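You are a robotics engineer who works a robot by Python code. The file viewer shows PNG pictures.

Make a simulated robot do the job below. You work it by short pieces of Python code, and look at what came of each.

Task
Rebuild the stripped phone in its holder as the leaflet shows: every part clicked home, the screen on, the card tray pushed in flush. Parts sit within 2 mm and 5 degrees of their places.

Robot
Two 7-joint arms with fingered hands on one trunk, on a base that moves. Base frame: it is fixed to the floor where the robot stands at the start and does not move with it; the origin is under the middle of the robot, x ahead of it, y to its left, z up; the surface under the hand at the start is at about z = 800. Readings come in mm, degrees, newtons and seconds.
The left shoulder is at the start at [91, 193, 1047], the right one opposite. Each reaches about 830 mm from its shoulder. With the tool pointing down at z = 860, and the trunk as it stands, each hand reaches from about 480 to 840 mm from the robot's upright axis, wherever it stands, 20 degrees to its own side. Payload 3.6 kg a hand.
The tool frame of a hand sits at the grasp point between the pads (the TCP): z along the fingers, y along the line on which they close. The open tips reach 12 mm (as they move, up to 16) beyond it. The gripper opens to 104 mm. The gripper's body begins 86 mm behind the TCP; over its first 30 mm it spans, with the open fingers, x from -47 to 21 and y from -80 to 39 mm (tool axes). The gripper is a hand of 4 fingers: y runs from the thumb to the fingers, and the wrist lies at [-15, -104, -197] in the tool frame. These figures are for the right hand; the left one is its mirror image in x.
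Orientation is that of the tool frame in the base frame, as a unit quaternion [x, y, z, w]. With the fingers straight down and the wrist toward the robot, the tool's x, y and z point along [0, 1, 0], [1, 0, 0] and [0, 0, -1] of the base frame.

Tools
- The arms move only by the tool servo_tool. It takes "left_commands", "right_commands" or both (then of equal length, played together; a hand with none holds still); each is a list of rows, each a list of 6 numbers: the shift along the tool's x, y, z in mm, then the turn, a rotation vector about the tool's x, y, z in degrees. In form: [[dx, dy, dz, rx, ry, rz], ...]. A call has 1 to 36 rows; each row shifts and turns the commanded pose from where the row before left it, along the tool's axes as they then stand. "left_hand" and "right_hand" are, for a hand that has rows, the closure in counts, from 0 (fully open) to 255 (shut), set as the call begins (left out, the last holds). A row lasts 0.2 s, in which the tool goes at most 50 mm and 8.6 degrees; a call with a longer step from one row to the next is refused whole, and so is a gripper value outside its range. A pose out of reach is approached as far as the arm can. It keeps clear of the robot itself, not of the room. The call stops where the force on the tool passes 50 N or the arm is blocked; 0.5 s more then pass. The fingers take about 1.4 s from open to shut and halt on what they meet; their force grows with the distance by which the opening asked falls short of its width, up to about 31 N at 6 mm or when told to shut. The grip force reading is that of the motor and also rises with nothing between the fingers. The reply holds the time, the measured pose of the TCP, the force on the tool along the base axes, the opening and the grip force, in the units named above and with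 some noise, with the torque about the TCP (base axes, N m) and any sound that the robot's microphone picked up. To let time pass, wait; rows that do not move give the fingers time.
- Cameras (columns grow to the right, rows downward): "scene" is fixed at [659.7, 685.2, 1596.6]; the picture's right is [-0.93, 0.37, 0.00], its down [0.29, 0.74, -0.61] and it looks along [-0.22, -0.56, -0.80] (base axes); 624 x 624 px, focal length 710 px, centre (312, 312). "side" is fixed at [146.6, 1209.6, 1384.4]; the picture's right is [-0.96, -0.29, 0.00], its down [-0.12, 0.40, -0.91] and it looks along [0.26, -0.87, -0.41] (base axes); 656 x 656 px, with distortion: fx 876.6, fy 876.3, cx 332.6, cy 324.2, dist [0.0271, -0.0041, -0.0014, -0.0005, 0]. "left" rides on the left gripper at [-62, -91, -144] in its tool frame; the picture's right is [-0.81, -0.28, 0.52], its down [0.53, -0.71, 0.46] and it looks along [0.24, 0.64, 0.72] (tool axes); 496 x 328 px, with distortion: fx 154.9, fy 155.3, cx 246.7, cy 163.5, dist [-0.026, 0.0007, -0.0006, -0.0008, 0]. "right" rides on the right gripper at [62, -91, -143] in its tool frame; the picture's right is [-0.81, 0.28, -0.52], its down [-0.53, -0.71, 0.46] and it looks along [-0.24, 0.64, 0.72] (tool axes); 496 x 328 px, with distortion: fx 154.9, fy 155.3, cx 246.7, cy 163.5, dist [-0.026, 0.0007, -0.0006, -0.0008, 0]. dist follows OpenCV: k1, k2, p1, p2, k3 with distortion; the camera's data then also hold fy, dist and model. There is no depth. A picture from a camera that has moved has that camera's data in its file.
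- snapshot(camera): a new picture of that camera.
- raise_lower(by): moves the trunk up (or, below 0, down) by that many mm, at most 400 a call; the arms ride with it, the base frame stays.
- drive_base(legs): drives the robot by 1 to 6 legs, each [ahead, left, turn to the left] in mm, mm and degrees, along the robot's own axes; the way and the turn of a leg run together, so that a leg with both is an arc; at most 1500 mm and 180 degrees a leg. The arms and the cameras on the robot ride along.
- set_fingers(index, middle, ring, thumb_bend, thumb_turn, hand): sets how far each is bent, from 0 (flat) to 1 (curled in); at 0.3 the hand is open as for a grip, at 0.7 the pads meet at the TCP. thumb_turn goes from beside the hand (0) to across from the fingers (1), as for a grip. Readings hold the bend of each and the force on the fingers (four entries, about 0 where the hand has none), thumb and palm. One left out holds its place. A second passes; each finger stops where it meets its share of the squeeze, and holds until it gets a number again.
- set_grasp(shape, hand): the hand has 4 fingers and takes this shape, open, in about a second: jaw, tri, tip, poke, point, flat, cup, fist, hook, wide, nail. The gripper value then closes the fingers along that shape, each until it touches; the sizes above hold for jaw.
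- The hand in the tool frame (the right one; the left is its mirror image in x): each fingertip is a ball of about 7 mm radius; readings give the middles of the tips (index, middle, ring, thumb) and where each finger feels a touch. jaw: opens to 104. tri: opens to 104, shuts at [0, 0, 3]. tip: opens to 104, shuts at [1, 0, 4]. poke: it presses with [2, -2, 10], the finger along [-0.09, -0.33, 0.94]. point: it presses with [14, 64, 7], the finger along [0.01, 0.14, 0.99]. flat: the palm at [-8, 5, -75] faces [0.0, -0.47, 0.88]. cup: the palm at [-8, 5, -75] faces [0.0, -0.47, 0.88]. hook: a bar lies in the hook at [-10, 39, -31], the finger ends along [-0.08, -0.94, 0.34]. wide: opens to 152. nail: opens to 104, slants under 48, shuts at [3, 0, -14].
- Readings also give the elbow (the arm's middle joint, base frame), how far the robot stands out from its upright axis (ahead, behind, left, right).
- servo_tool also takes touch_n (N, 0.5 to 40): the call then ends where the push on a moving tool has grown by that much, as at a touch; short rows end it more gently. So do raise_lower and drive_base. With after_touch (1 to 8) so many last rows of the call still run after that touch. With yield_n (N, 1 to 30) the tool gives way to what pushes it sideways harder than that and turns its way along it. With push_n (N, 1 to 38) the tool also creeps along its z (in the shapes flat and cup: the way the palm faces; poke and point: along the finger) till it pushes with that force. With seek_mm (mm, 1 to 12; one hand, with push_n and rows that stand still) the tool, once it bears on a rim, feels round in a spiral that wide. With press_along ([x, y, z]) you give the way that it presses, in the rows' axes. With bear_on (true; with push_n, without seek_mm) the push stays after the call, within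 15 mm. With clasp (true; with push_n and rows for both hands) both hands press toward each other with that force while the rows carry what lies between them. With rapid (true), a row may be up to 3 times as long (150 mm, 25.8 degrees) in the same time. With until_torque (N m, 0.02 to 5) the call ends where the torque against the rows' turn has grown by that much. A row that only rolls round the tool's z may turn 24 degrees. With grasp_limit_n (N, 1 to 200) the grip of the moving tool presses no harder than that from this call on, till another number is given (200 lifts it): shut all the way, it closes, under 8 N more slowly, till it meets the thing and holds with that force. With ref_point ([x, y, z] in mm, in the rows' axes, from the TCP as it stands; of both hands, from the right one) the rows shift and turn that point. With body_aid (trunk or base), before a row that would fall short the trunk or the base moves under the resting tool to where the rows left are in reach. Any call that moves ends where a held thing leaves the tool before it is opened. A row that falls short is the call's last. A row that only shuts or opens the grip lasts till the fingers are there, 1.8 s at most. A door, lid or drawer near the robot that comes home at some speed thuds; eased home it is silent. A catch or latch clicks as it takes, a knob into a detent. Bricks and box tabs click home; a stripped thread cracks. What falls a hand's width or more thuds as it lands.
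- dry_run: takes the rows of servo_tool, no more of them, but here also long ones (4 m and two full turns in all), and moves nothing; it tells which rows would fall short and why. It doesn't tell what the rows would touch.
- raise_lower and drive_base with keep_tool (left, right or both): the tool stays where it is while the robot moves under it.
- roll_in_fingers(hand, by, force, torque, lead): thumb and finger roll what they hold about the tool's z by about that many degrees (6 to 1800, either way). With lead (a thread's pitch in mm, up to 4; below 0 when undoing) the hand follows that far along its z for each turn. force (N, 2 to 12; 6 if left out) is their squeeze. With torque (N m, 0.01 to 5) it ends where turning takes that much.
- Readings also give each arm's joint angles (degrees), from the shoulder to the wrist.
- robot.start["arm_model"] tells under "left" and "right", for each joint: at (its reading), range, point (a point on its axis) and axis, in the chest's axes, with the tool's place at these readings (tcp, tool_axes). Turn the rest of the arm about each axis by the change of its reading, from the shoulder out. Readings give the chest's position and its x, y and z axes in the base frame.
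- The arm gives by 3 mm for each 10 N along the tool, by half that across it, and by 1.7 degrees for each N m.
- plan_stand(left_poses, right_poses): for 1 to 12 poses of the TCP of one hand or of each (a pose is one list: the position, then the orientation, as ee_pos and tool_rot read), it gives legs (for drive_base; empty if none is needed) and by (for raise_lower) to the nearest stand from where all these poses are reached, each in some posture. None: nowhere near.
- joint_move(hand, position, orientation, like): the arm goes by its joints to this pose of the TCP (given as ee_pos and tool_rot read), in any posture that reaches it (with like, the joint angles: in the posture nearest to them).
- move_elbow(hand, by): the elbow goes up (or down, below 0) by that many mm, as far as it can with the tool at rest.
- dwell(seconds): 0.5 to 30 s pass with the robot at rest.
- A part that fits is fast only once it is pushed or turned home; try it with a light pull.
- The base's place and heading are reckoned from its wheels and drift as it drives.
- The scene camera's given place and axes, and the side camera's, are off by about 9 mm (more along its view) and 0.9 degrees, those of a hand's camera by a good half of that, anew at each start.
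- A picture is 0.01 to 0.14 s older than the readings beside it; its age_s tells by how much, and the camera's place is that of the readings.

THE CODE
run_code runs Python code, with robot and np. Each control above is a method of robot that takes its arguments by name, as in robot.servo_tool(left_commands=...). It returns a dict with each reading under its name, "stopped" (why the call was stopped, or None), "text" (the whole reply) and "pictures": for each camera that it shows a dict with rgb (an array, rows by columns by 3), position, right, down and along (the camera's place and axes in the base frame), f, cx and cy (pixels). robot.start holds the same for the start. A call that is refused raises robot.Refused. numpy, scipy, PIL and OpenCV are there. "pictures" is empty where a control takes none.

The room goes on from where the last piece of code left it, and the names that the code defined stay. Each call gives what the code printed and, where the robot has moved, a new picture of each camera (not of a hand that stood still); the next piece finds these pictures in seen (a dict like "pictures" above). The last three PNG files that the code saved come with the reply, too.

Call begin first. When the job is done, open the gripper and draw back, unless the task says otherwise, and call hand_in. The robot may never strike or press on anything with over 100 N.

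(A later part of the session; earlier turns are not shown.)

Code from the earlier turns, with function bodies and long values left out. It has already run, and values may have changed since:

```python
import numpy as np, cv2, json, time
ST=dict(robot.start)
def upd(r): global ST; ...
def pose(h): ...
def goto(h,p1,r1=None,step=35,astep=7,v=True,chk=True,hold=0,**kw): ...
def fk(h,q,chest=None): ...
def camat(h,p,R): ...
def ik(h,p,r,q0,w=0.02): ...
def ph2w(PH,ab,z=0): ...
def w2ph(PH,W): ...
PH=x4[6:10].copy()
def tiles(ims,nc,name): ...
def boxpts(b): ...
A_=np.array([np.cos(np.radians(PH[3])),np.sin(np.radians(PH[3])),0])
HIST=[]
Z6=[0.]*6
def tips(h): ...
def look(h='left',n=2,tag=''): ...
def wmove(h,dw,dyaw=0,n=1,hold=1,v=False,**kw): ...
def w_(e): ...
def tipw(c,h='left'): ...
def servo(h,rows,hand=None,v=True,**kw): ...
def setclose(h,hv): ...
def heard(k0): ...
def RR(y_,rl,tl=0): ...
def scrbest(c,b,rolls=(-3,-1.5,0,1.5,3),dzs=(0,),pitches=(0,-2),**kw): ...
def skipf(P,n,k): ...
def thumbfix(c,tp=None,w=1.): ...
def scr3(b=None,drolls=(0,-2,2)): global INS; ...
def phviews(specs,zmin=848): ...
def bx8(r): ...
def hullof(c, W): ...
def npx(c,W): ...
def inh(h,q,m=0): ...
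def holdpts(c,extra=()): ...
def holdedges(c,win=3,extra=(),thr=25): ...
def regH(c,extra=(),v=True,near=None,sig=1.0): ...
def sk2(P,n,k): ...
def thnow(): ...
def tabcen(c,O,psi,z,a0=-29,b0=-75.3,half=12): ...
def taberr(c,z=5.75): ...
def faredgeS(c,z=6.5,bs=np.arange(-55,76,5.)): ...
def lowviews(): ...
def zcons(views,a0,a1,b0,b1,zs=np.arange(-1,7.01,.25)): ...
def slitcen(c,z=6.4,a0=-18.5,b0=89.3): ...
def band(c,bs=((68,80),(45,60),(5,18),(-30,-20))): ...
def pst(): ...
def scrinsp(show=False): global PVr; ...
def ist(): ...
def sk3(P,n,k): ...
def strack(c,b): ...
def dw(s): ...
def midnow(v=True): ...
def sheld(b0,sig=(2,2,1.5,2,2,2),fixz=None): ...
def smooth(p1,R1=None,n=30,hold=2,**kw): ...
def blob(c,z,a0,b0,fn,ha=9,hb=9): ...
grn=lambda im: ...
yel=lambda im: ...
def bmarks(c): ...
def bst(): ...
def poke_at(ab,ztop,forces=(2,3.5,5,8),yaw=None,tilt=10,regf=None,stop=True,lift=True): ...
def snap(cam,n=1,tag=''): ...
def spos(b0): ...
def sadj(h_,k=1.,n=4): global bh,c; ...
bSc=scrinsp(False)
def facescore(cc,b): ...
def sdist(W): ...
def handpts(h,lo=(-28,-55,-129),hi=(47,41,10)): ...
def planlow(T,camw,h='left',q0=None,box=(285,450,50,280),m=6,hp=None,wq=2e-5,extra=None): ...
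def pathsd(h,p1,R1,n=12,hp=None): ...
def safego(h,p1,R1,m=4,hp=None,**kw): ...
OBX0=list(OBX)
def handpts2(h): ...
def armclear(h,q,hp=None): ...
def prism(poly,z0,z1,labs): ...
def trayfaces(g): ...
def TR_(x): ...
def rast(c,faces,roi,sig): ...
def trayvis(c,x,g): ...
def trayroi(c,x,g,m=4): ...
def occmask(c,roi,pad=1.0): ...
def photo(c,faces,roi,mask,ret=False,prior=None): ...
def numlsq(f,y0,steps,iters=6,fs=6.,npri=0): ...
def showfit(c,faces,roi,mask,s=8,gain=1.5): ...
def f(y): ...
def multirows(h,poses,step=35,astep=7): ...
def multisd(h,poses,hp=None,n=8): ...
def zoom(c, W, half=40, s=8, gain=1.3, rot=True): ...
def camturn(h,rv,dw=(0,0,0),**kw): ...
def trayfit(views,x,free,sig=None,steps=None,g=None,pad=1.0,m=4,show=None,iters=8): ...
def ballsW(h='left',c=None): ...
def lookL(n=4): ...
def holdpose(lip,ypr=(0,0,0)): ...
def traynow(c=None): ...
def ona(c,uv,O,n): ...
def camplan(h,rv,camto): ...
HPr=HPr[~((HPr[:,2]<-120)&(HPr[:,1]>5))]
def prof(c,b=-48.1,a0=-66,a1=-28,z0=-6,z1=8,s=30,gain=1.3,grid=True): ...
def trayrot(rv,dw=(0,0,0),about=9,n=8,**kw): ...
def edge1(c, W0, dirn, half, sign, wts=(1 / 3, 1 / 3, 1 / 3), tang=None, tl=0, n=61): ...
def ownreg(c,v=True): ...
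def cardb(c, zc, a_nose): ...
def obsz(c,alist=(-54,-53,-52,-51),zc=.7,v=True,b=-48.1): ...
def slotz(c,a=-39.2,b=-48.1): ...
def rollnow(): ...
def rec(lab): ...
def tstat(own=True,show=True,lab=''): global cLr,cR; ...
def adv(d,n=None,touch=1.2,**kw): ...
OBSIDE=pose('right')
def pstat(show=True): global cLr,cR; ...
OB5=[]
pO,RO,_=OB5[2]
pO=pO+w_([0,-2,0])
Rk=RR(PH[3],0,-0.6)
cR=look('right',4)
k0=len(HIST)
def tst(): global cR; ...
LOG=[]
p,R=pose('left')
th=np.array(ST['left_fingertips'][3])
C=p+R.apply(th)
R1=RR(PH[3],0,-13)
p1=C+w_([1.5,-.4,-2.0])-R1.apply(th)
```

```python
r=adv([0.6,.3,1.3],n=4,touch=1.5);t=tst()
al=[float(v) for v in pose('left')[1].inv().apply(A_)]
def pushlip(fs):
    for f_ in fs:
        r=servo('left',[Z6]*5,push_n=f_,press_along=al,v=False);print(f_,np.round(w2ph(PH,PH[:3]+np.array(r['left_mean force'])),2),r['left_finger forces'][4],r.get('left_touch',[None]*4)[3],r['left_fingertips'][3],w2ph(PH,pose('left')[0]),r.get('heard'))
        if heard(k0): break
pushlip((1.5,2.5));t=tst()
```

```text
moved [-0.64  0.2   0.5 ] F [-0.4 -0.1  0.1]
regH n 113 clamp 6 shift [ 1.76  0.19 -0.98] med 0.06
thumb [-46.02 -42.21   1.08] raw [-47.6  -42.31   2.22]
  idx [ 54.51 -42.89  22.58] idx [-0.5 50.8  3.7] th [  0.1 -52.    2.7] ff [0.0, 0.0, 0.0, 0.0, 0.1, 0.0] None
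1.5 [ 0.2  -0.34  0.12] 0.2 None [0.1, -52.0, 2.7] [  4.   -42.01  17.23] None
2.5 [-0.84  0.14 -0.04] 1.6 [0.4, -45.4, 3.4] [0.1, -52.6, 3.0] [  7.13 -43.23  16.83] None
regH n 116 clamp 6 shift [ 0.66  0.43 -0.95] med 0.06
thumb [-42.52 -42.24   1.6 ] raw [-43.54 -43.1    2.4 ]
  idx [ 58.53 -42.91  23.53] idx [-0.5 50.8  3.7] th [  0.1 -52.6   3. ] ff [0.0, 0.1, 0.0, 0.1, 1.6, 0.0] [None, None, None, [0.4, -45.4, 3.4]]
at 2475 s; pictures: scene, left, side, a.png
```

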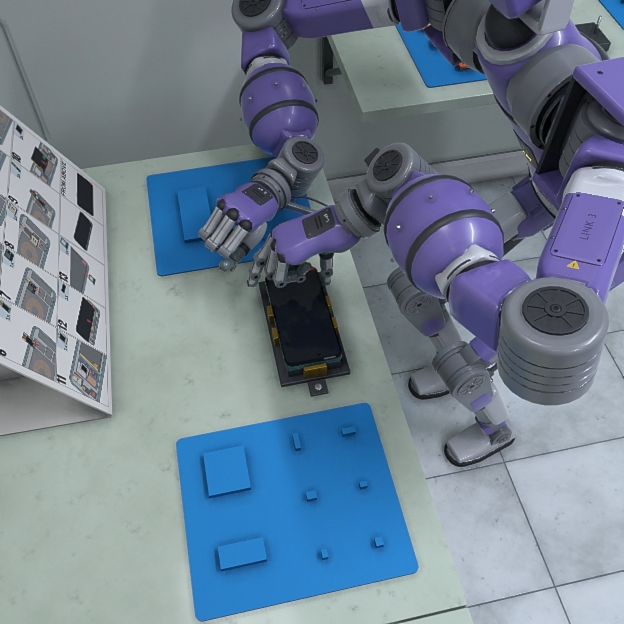

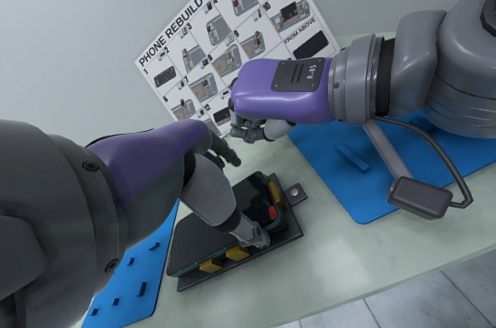

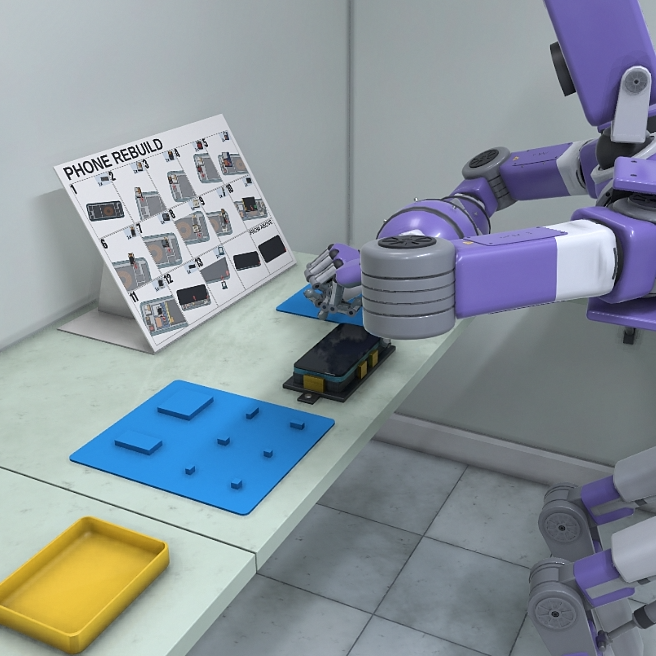

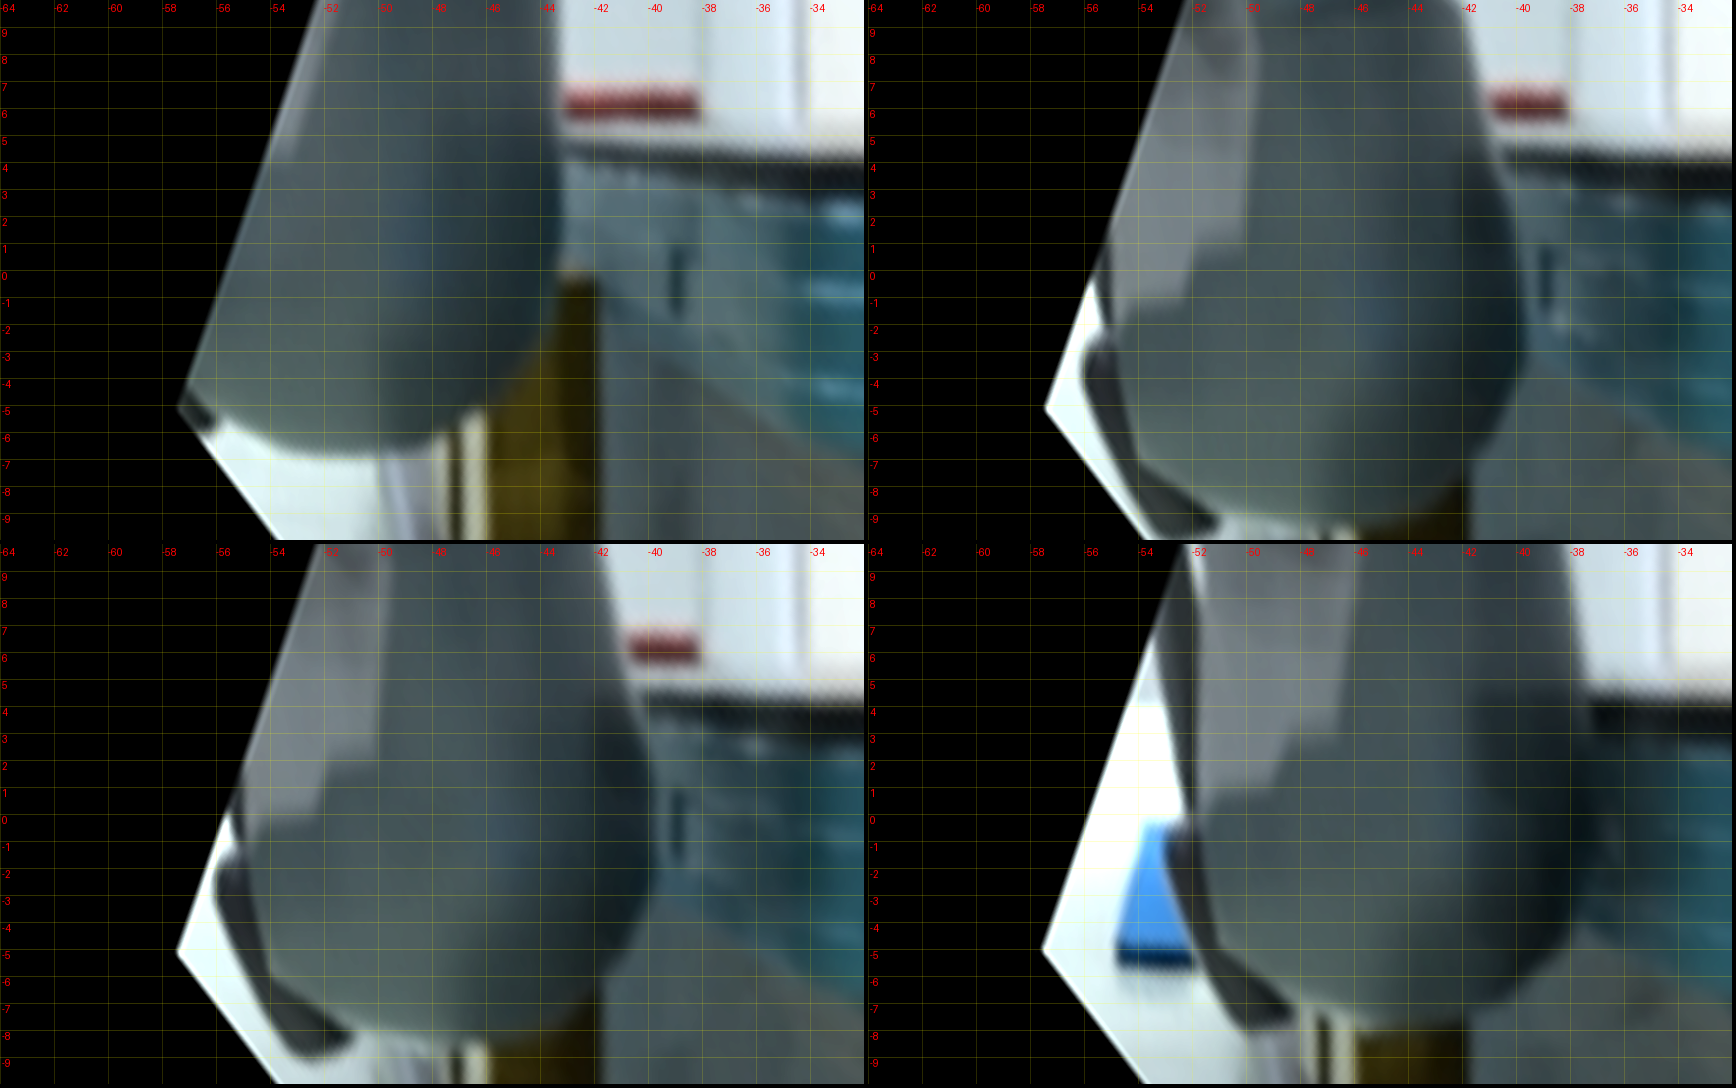

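```python
pushlip((3,4,5,6.5,8));t=tst();print(heard(k0))
```

```text
3 [-2.48  0.27  0.07] 3.0 [-0.2, -47.7, 4.7] [0.1, -52.6, 3.0] [  7.25 -42.71  17.33] None
4 [-3.64 -0.05 -0.14] 4.6 [0.5, -47.0, 3.0] [-0.6, -52.0, 1.8] [  7.29 -43.01  16.83] None
5 [-4.86  0.2  -0.14] 5.4 [0.6, -46.6, 3.9] [0.1, -51.9, 2.8] [  6.49 -43.03  17.53] None
6.5 [-5.9   0.09  0.12] 6.4 [0.0, -46.7, 4.0] [0.1, -51.9, 2.8] [  6.64 -42.7   17.43] None
8 [-6.83 -0.01  0.17] 7.6 [0.7, -47.9, 3.7] [0.5, -52.8, 3.5] [  8.53 -42.51  16.53] None
regH n 116 clamp 6 shift [ 1.09  0.52 -0.65] med 0.06
thumb [-41.44 -41.51   0.57] raw [-42.31 -41.83   1.85]
  idx [ 59.82 -42.87  22.46] idx [-0.5 50.8  3.7] th [  0.5 -52.8   3.5] ff [0.1, 0.0, 0.1, 0.1, 7.6, 0.0] [None, None, None, [0.7, -47.9, 3.7]]
[]
at 2481 s; pictures: scene, side, a.png
```

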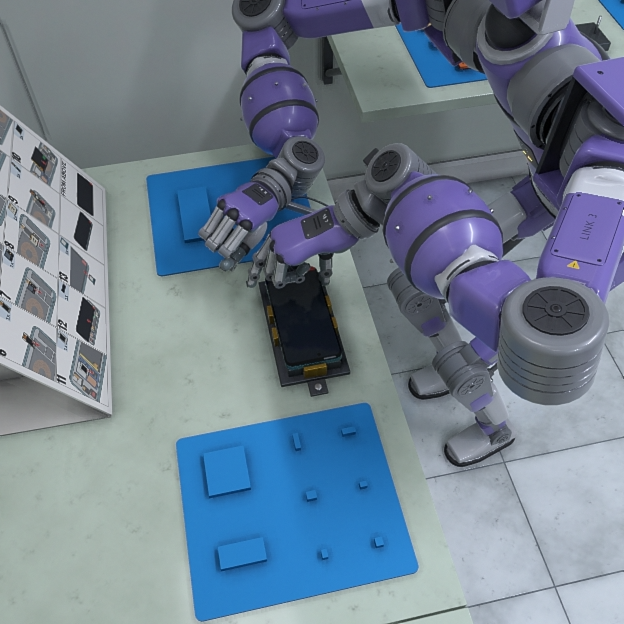

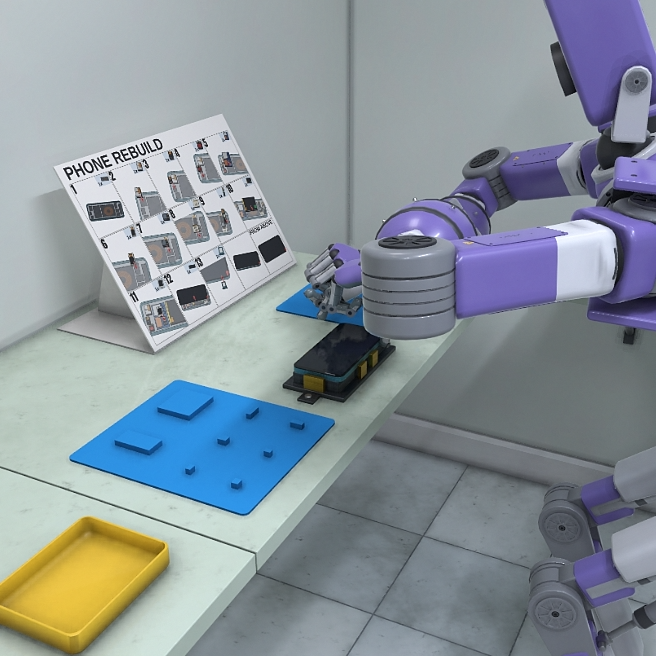

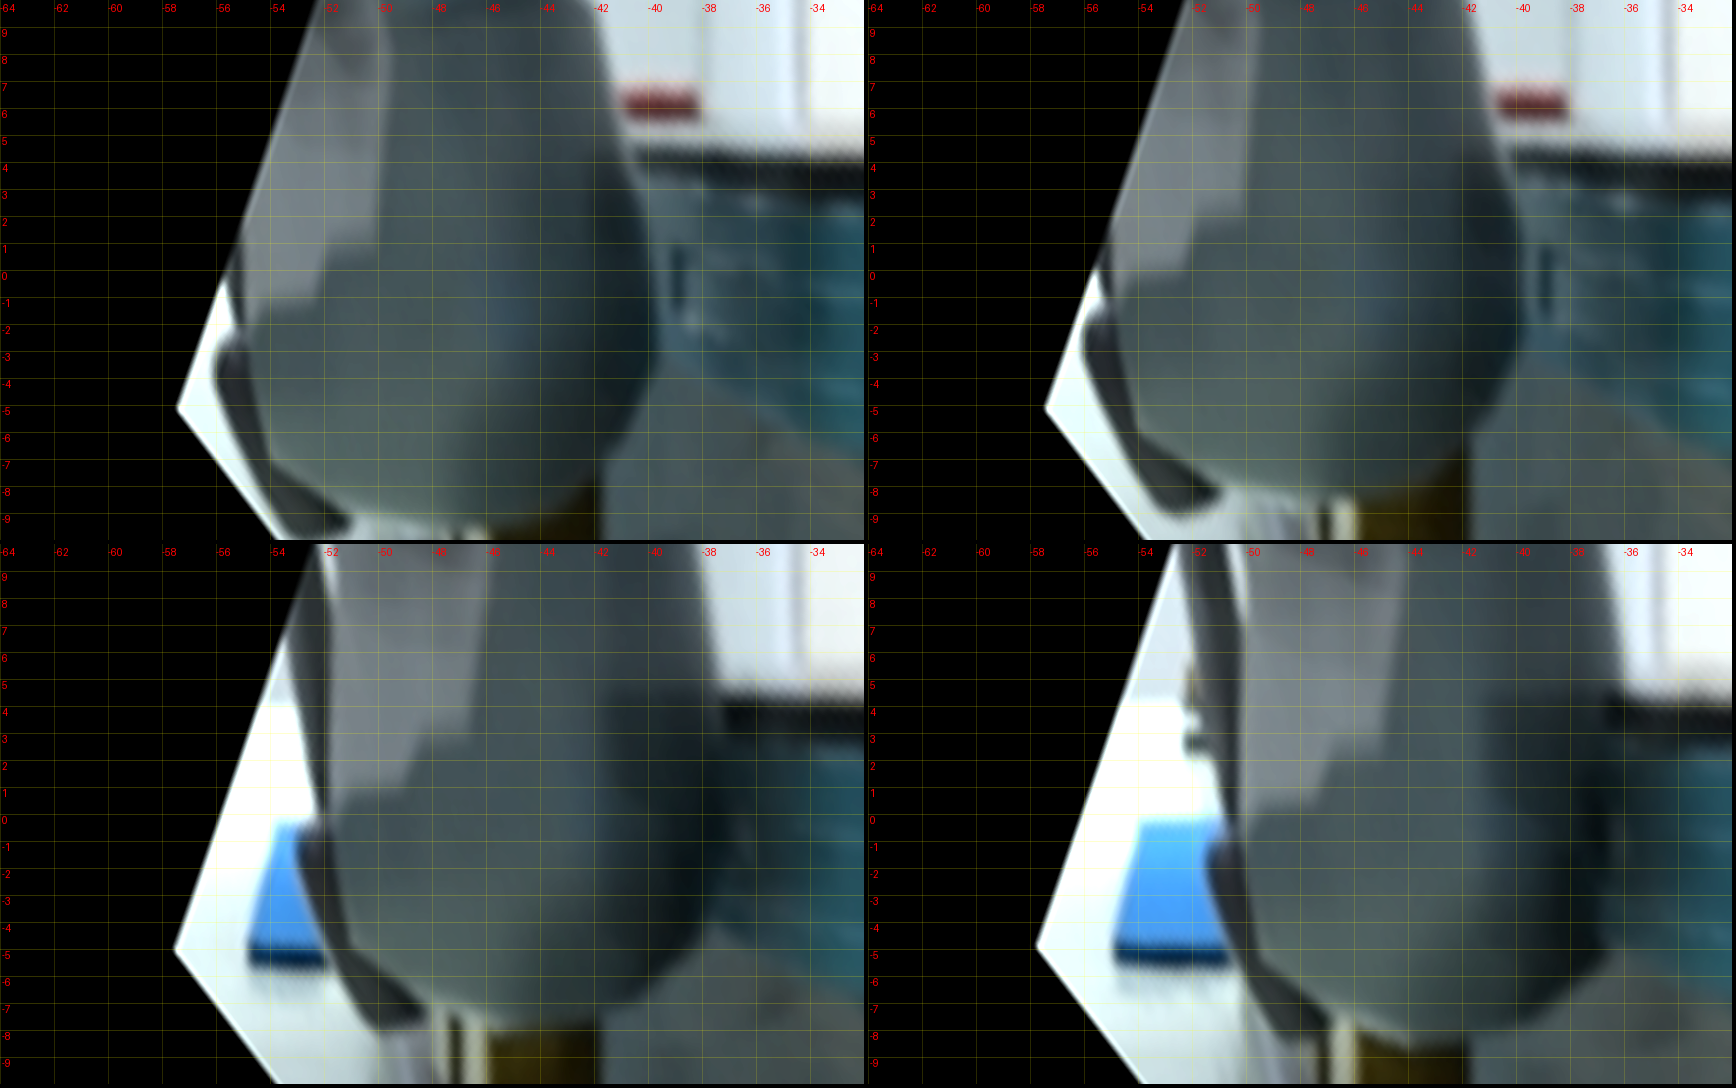

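```python
r=wmove('left',w_([-4,0,0]),n=8,hold=1);r=wmove('left',w_([-3,0,0]),n=3,hold=2);t=tst();print(heard(k0))
tiles([prof(cR,b=-42,a0=-46,a1=-30,z0=-5,z1=6,s=70,gain=1.9)],1,'b.png')
```

```text
regH n 116 clamp 6 shift [ 1.02 -0.02 -0.66] med 0.06
thumb [-43.35 -42.7    0.72] raw [-44.43 -42.59   1.62]
  idx [ 54.74 -42.57  23.52] idx [-0.5 50.8  3.7] th [ -0.7 -49.9   4.5] ff [0.1, 0.1, 0.0, 0.1, 0.9, 0.1] [None, None, None, [0.0, -42.8, 5.2]]
[]
at 2485 s; pictures: scene, left, side, a.png, b.png
```

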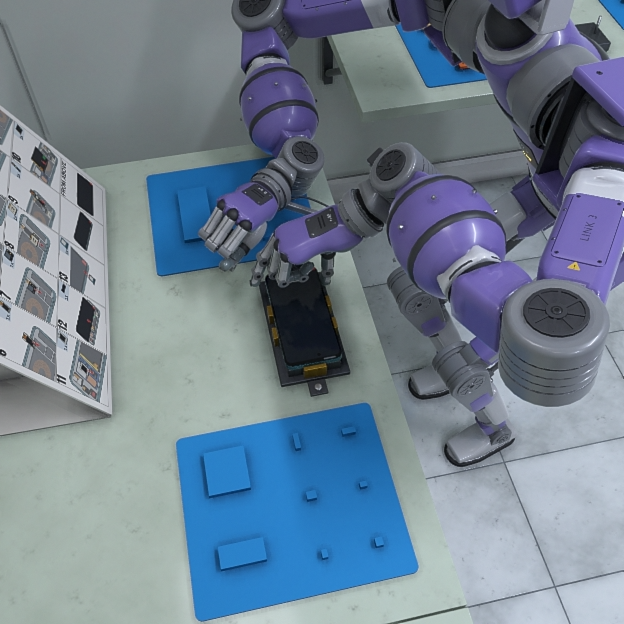

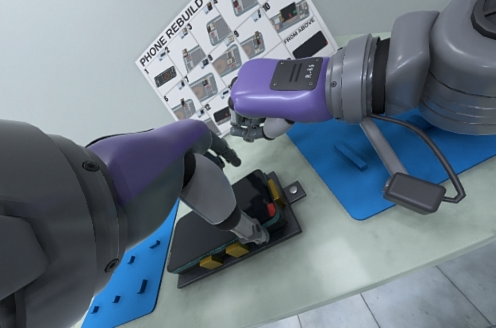

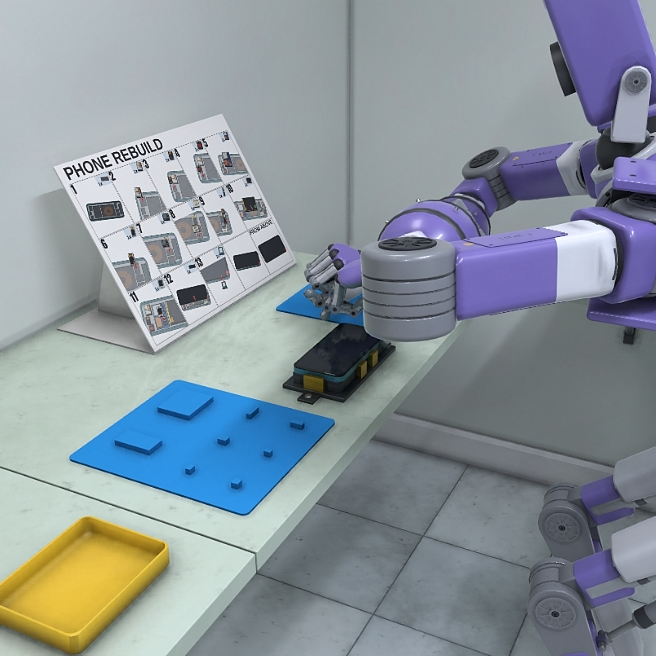

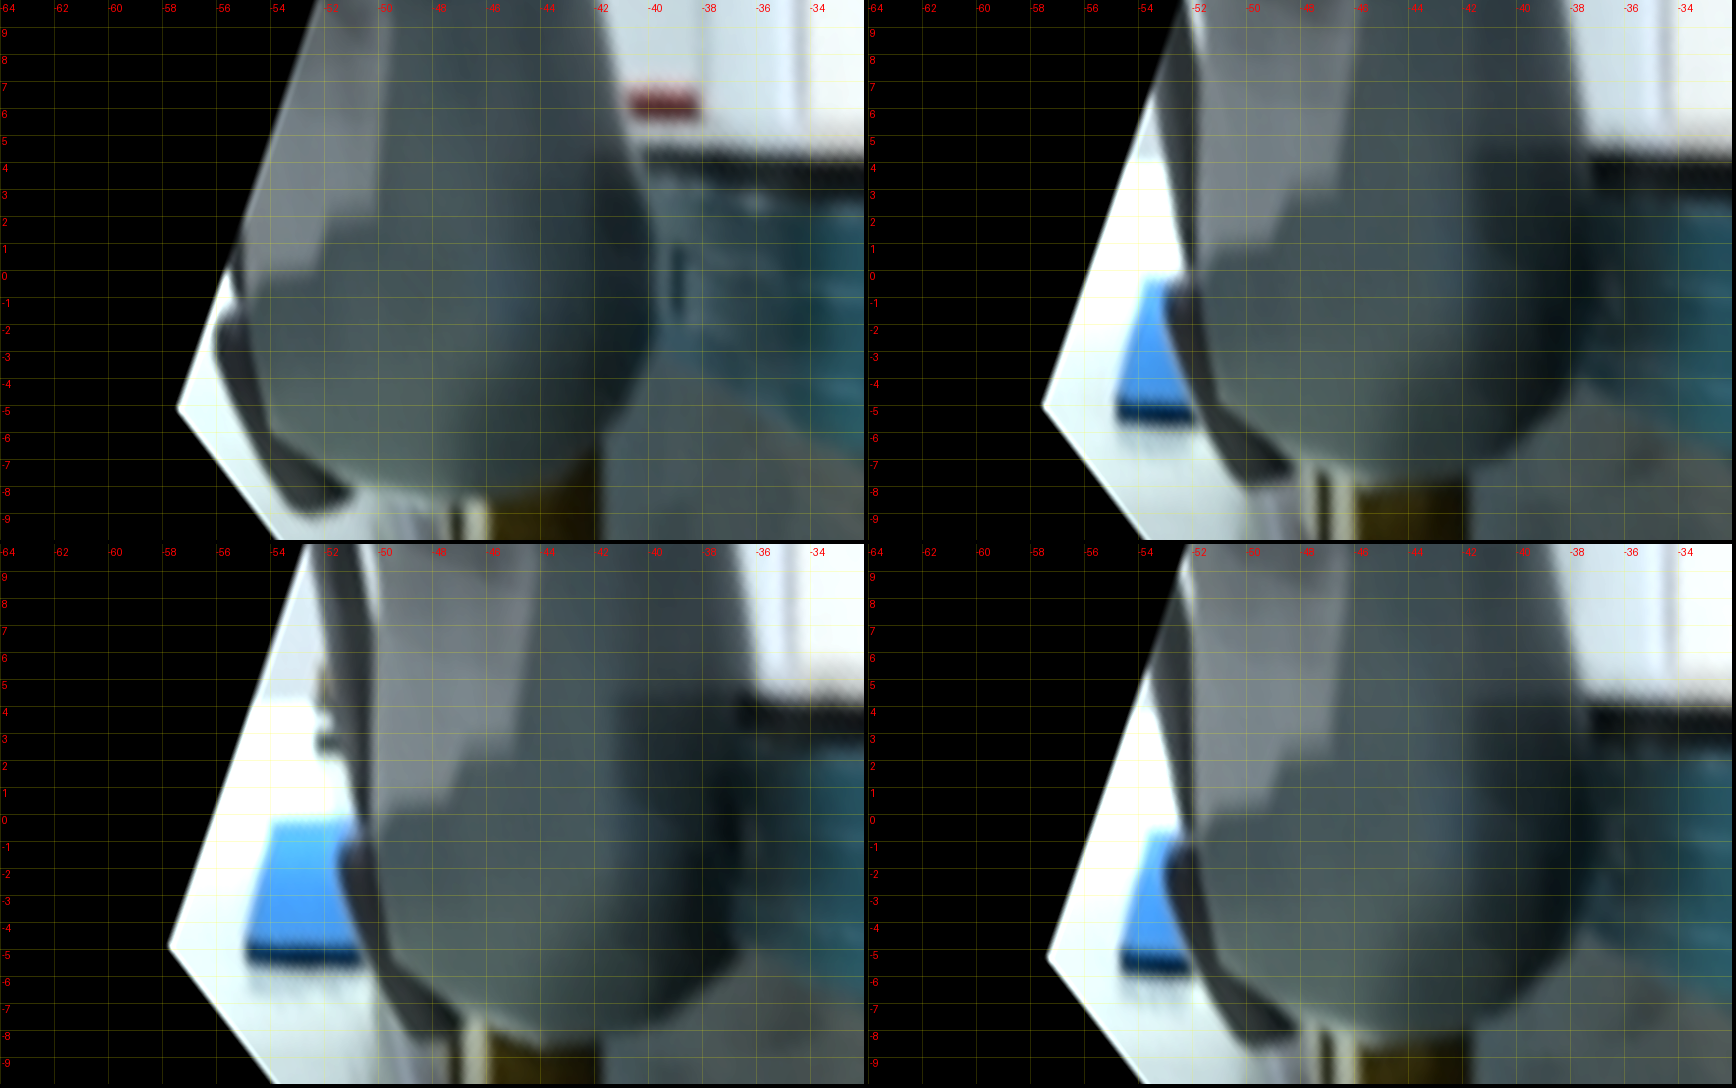

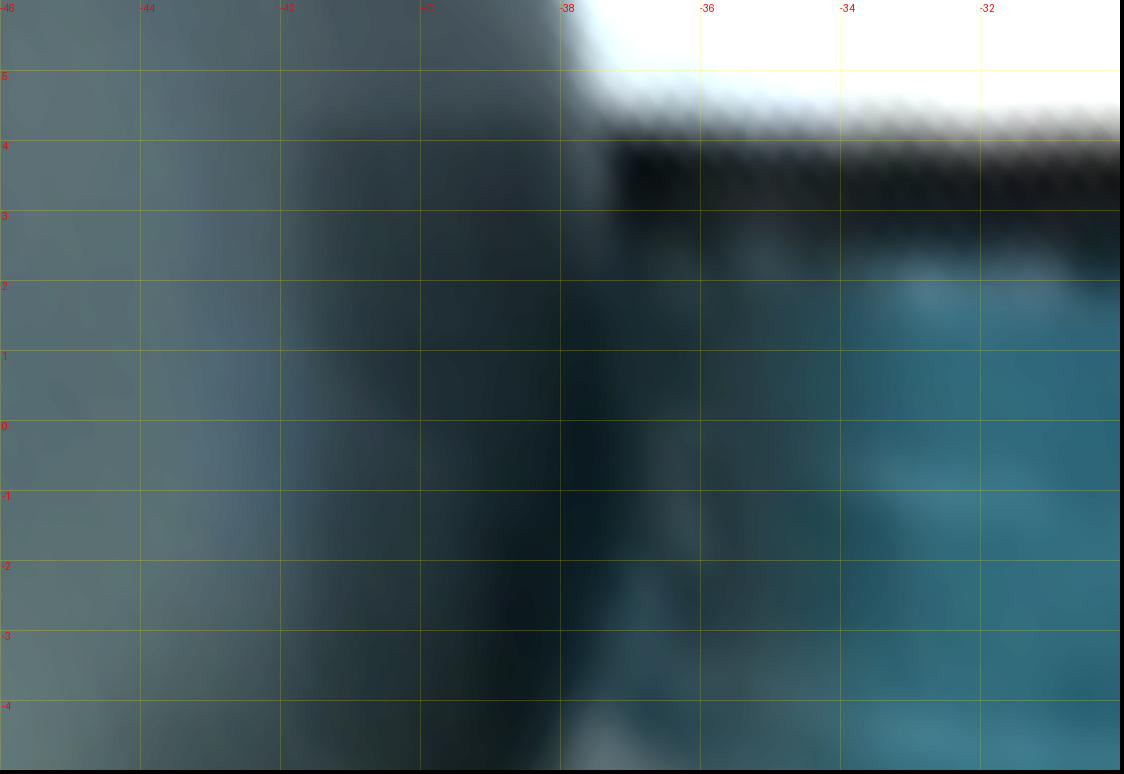

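```python
p,R=pose('left');th=np.array(ST['left_fingertips'][3]);C=p+R.apply(th);R1=RR(PH[3],0,-7)
r=smooth(C+w_([-9,0,1.5])-R1.apply(th),R1,n=10,hold=3,v=False);t=tst();print(heard(k0))
tiles([prof(cR,b=-42,a0=-46,a1=-30,z0=-5,z1=6,s=70,gain=1.9)],1,'b.png')
```

```text
regH n 107 clamp 6 shift [ 1.    1.27 -1.42] med 0.06
thumb [-53.74 -42.15   3.25] raw [-54.76 -43.47   5.17]
  idx [ 48.34 -42.79  14.56] idx [-0.5 50.8  3.7] th [  0.1 -51.9   2.4] ff [0.0, 0.0, 0.1, 0.1, 0.0, 0.1] None
[]
at 2487 s; pictures: scene, left, side, a.png, b.png
```

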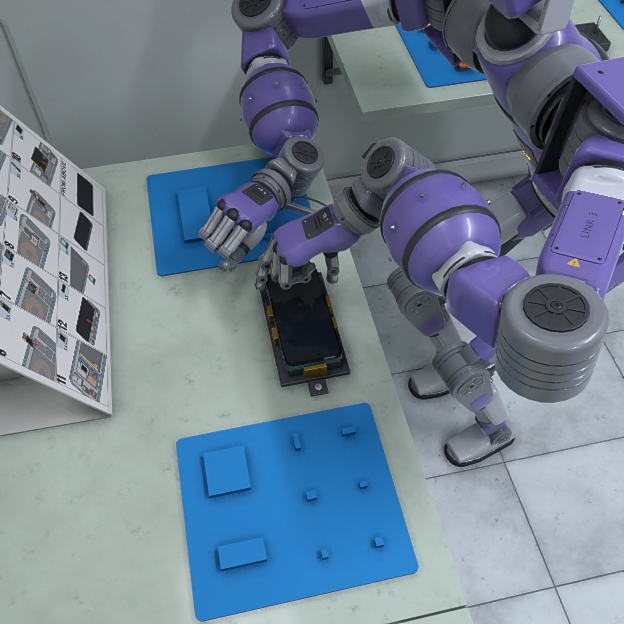

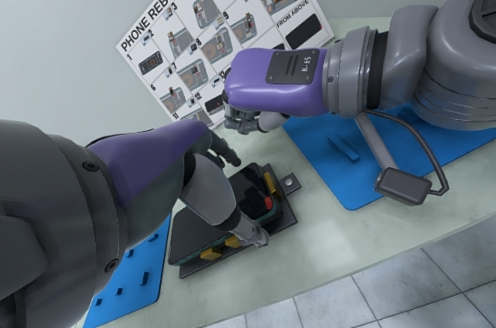

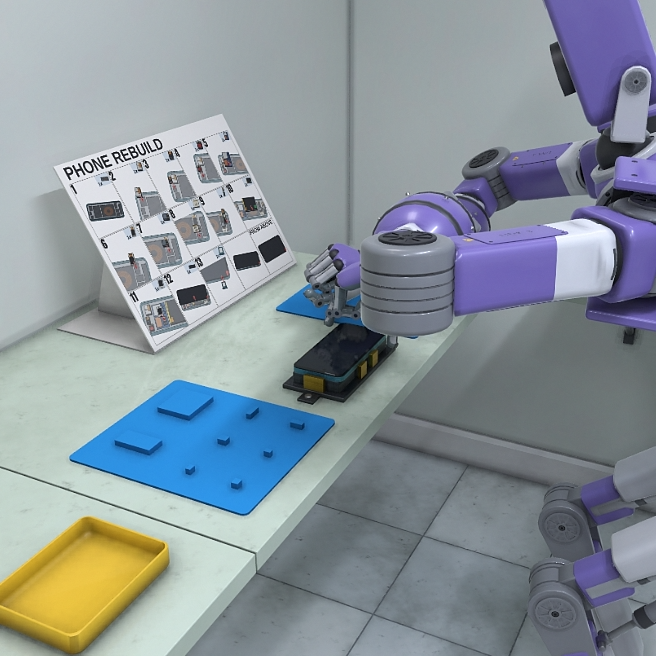

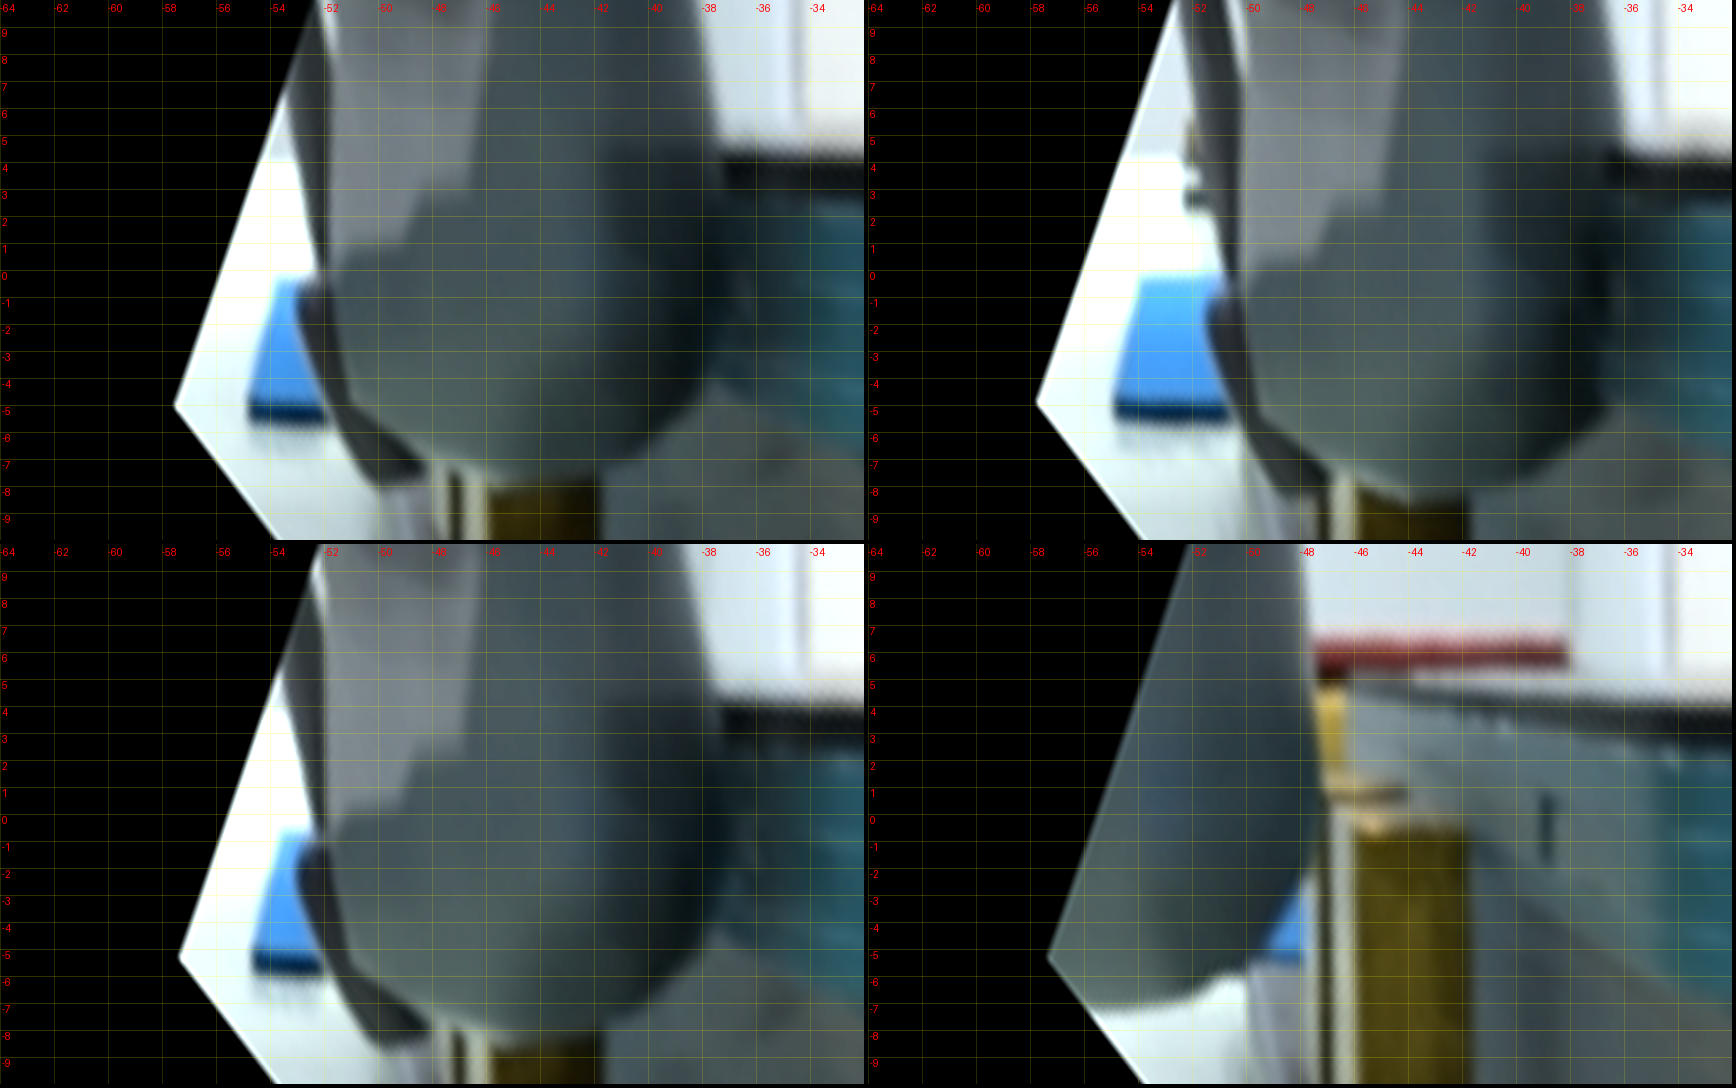

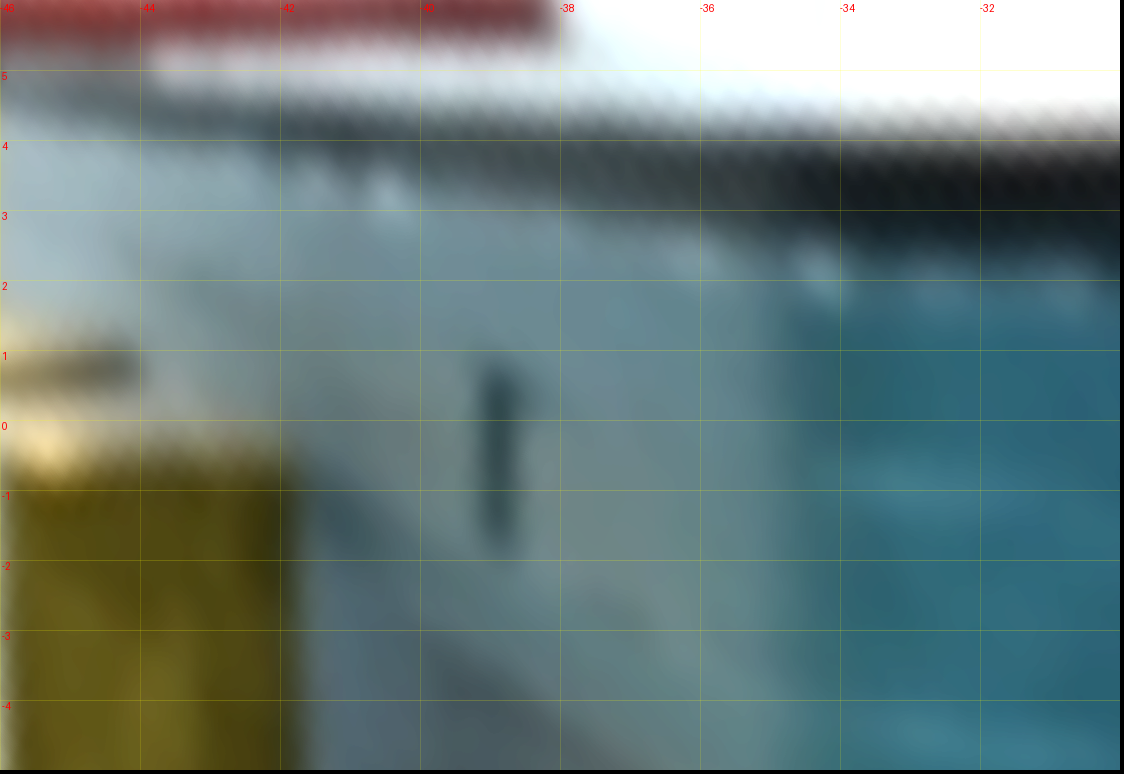

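```python
p,R=pose('left');r=goto('left',p+w_([4,12,42]),R,step=8,hold=1,v=False,touch_n=3)
r=upd(robot.set_grasp(shape='nail',hand='left'))
for hv in (190,158):
    setclose('left',hv);print(hv,ST['left_width'],tips('left'),ST['left_bend'])
th=np.array(ST['left_fingertips'][3]);NT=th+[0,5.5,6.6];ix=np.array(ST['left_fingertips'][0])
for yaw,tl in ((-9,-13),(5,-18),(12,-20),(18,-24),(25,-26)):
    R1=RR(yaw,0,tl);p1=ph2w(PH,[-46,-41.8],.3)-R1.apply(NT);q,e=ik('left',p1,R1,np.array(ST['left_joint angles']))
    o=robot.dry_run(left_commands=multirows('left',[(p1+[0,0,25],R1),(p1,R1)]))
    print(yaw,tl,q.round(),round(e,1),'idx',w2ph(PH,p1+R1.apply(ix)).round(),'cam',w2ph(PH,camat('left',p1,R1.as_matrix())['position']).round(),'wrist',w2ph(PH,fk('left',q)[2][5]).round(),o['text'][:110])
print('right wrist',w2ph(PH,fk('right',np.array(ST['right_joint angles']))[2][3:6]).round())
```

```text
190 26.8 idx [ -1.6  20.3 -13.6] th [ -4.  -21.  -15.1] ff [0.1, 0.0, 0.0, 0.0, 0.0, 0.0] [0.71, 0.93, 0.95, 0.5, 1.0]
158 39.9 idx [ -0.7  27.7 -13.4] th [ -2.  -26.8 -14.7] ff [0.0, 0.1, 0.0, 0.0, 0.1, 0.1] [0.65, 0.93, 0.95, 0.44, 1.0]
-9 -13 [ 130.   49. -104.  144.   35.  -82.   94.] 20.0 idx [  1. -40.  16.] cam [-145. -102.  116.] wrist [-144.  -29.  172.] left hand would fall short: row 1, 2 (row 1: joint 4 at its end (1 is at the shoulder); short by 9.0 mm and 1.
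5 -18 [ 120.   38.  -98.  144.   28. -108.  106.] 22.5 idx [ -3. -30.  20.] cam [-137. -126.  107.] wrist [-158.  -74.  158.] left hand would fall short: row 1, 2, 3 (row 1: joint 4 at its end (1 is at the shoulder); short by 5.0 mm and
12 -20 [ 125.   33. -105.  144.   30. -115.  118.] 17.2 idx [ -5. -25.  22.] cam [-129. -138.  103.] wrist [-167.  -92.  150.] left hand would fall short: row 2, 3, 4, 5 (row 2: joint 4 at its end (1 is at the shoulder); short by 9.0 mm 
18 -24 [ 139.   21. -121.  144.   40. -115.  141.] 11.3 idx [ -9. -21.  25.] cam [-125. -149.   95.] wrist [-179. -107.  138.] left hand would fall short: row 2, 3, 4, 5, 6 (row 2: joint 4 at its end (1 is at the shoulder); short by 7.0 
25 -26 [ 145.   14. -126.  144.   49. -115.  155.] 0.5 idx [-12. -17.  27.] cam [-114. -160.   91.] wrist [-186. -116.  134.] left hand would fall short: row 2, 3, 4, 5, 6, 7 (row 2: joint 4 at its end (1 is at the shoulder); short by 8
right wrist [[ -52. -512.  125.]
 [ -32. -424.   91.]
 [ -46. -234.   46.]]
at 2494 s; pictures: scene, left, side
```

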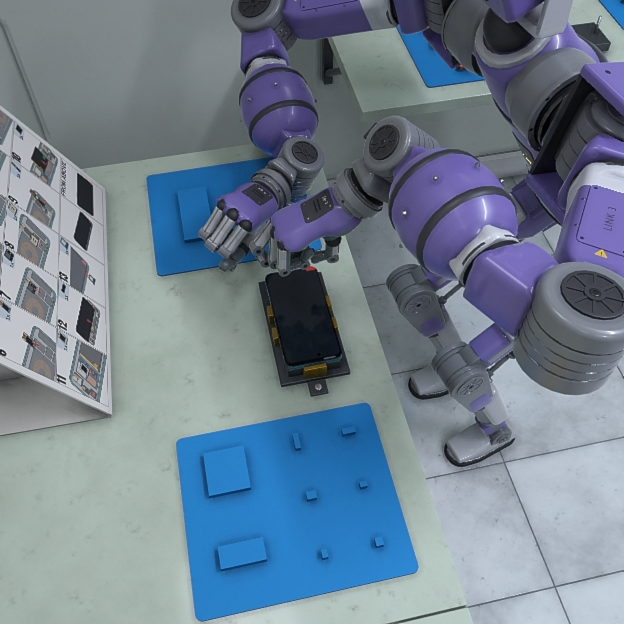

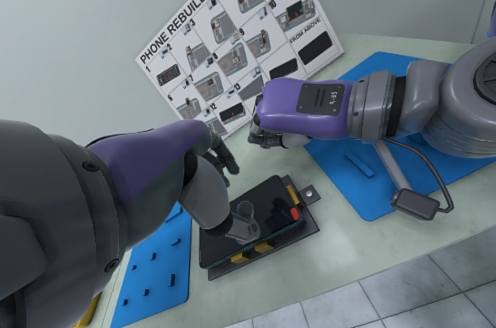

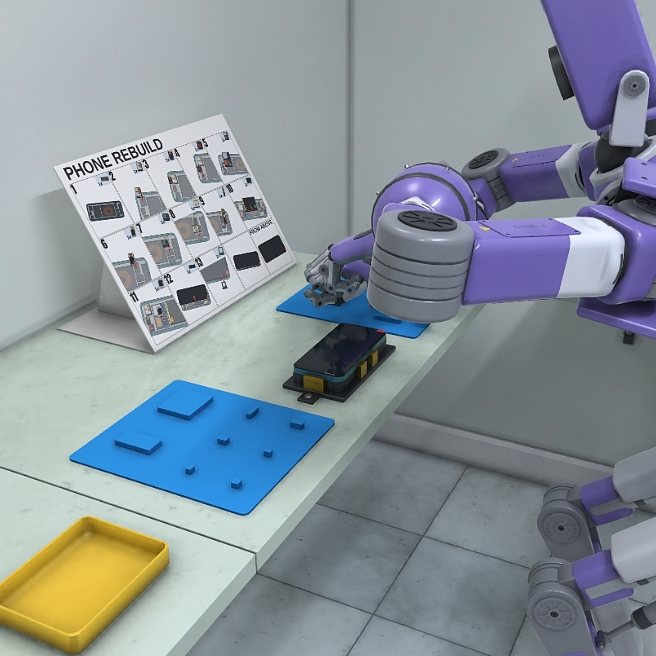

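```python
OBS2=pose('right')
r=wmove('right',w_([0,-10,22]),n=4,hold=1)
r=wmove('left',w_([0,10,15]),n=3,hold=1)
pl0,pr0=pose('left')[0],pose('right')[0]
r=upd(robot.drive_base(legs=[[-100,0,0]],keep_tool='both'));print(r['stopped'],r.get('heard'),r['robot x, y, heading'],pose('left')[0]-pl0,pose('right')[0]-pr0,ST['left_joint angles'],ST['right_joint angles'],ST['chest position'])
c=regH(look('left',4),[boxpts(bSc)],sig=3)
```

```text
None None [-101.8, 1.9, 0.5] [-0.6  2.4  0.4] [-0.8  2.7  2.1] [135.6, 47.9, -95.2, 119.1, 56.2, -70.0, 69.5] [110.8, 35.5, -98.5, 100.3, -44.0, -38.1, 104.9] [-27.0, 0.7, 1056.7]
regH n 120 clamp 6 shift [-0.15 -1.51 -0.97] med 0.07
at 2499 s; pictures: scene, right, left, side
```

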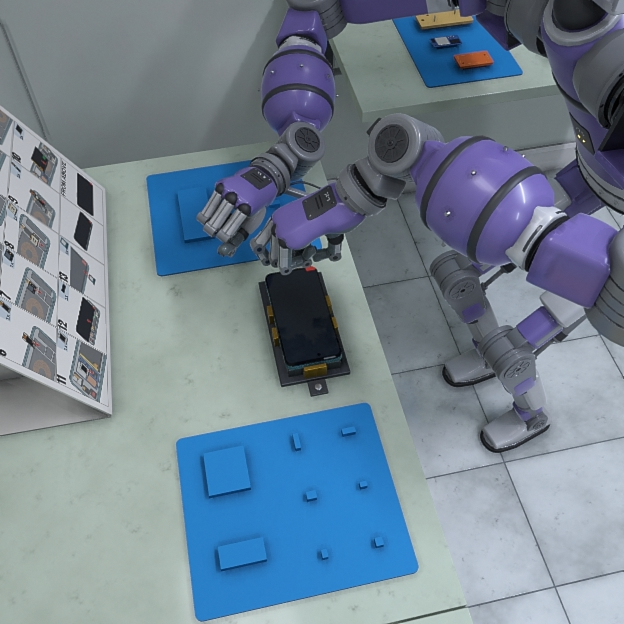

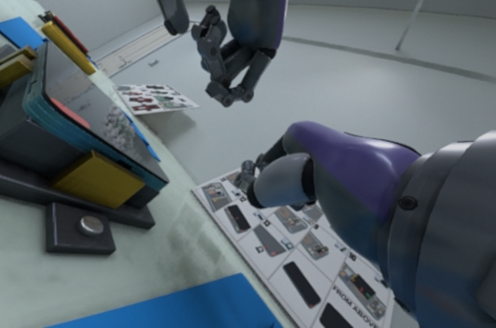

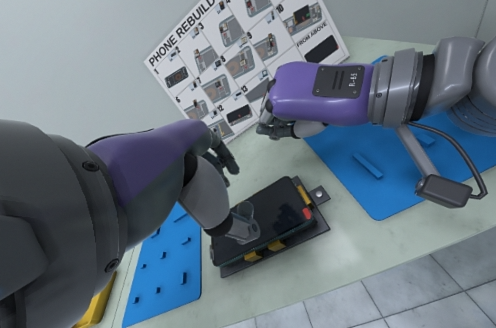

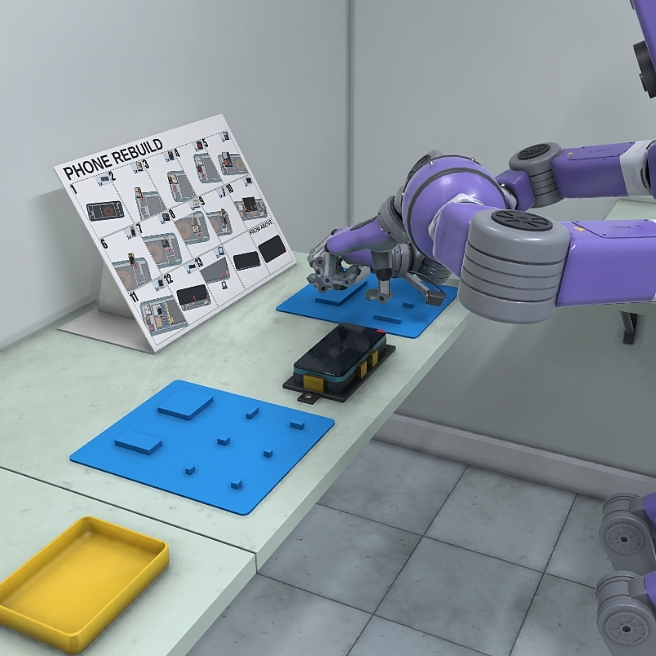

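```python
OBX=OBX0+[(np.array([-80,-68,-10.]),np.array([20,10,130.])),(np.array([-220,-130,40.]),np.array([-140,20,200.]))]
WP=[(OBSIDE[0]+w_([-1,-8,12]),OBSIDE[1]),(OBSIDE[0]+w_([-1,-3,2]),OBSIDE[1])]
multisd('right',WP,HPr)
for w in WP: r=goto('right',*w,step=5,astep=2,hold=2,touch_n=4,v=False)
Rn=RR(PH[3],0,-30);pn=ph2w(PH,[-49,-41.0],1.0)-Rn.apply(NT)
r=goto('left',pn+[0,0,35],Rn,step=10,astep=4,hold=1,v=False)
r=goto('left',pn,Rn,step=4,hold=2,touch_n=2);print(ST['left_joint angles'])
def tst():
    global cR
    cR=look('right',6);c=regH(look('left',4),[boxpts(bSc)],v=False,sig=2);t=w2ph(PH,c['tcp']+pose('left')[1].apply(ST['left_fingertips'][3]));print('thumb',t,tips('left'),ST.get('left_touch'))
    LOG.append(prof(cR,b=-42,a0=-62,a1=-32,z0=-8,z1=12,s=29,gain=1.6));tiles(LOG[-4:],2,'a.png');return t
LOG=[];t=tst();print(w2ph(PH,cR['position']))
```

```text
min hand/cam/arm [-0.  18.5 11.5] ikerr 0.0 q [108.  31. -97.  93. -54. -30. 113.]
  min hand/cam/arm [-0.   9.5  1.5] ikerr 0.0 q [107.  30. -96.  92. -56. -30. 114.]
t=2506.7 pos=[436.1, 91.9, 831.2] F=[0.6, 0.1, -0.3] w=39.9 gf=0.1 meanF=[0.06, -0.46, 0.07]
[115.3, 51.1, -102.2, 134.7, 2.4, -73.8, 93.9]
thumb [-53.53 -42.17   3.17] idx [ -0.7  27.7 -13.4] th [ -2.  -26.8 -14.7] ff [0.1, 0.1, 0.0, 0.0, 0.1, 0.0] None
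[ -51.   -129.02    2.18]
at 2507 s; pictures: scene, right, left, side, a.png
```

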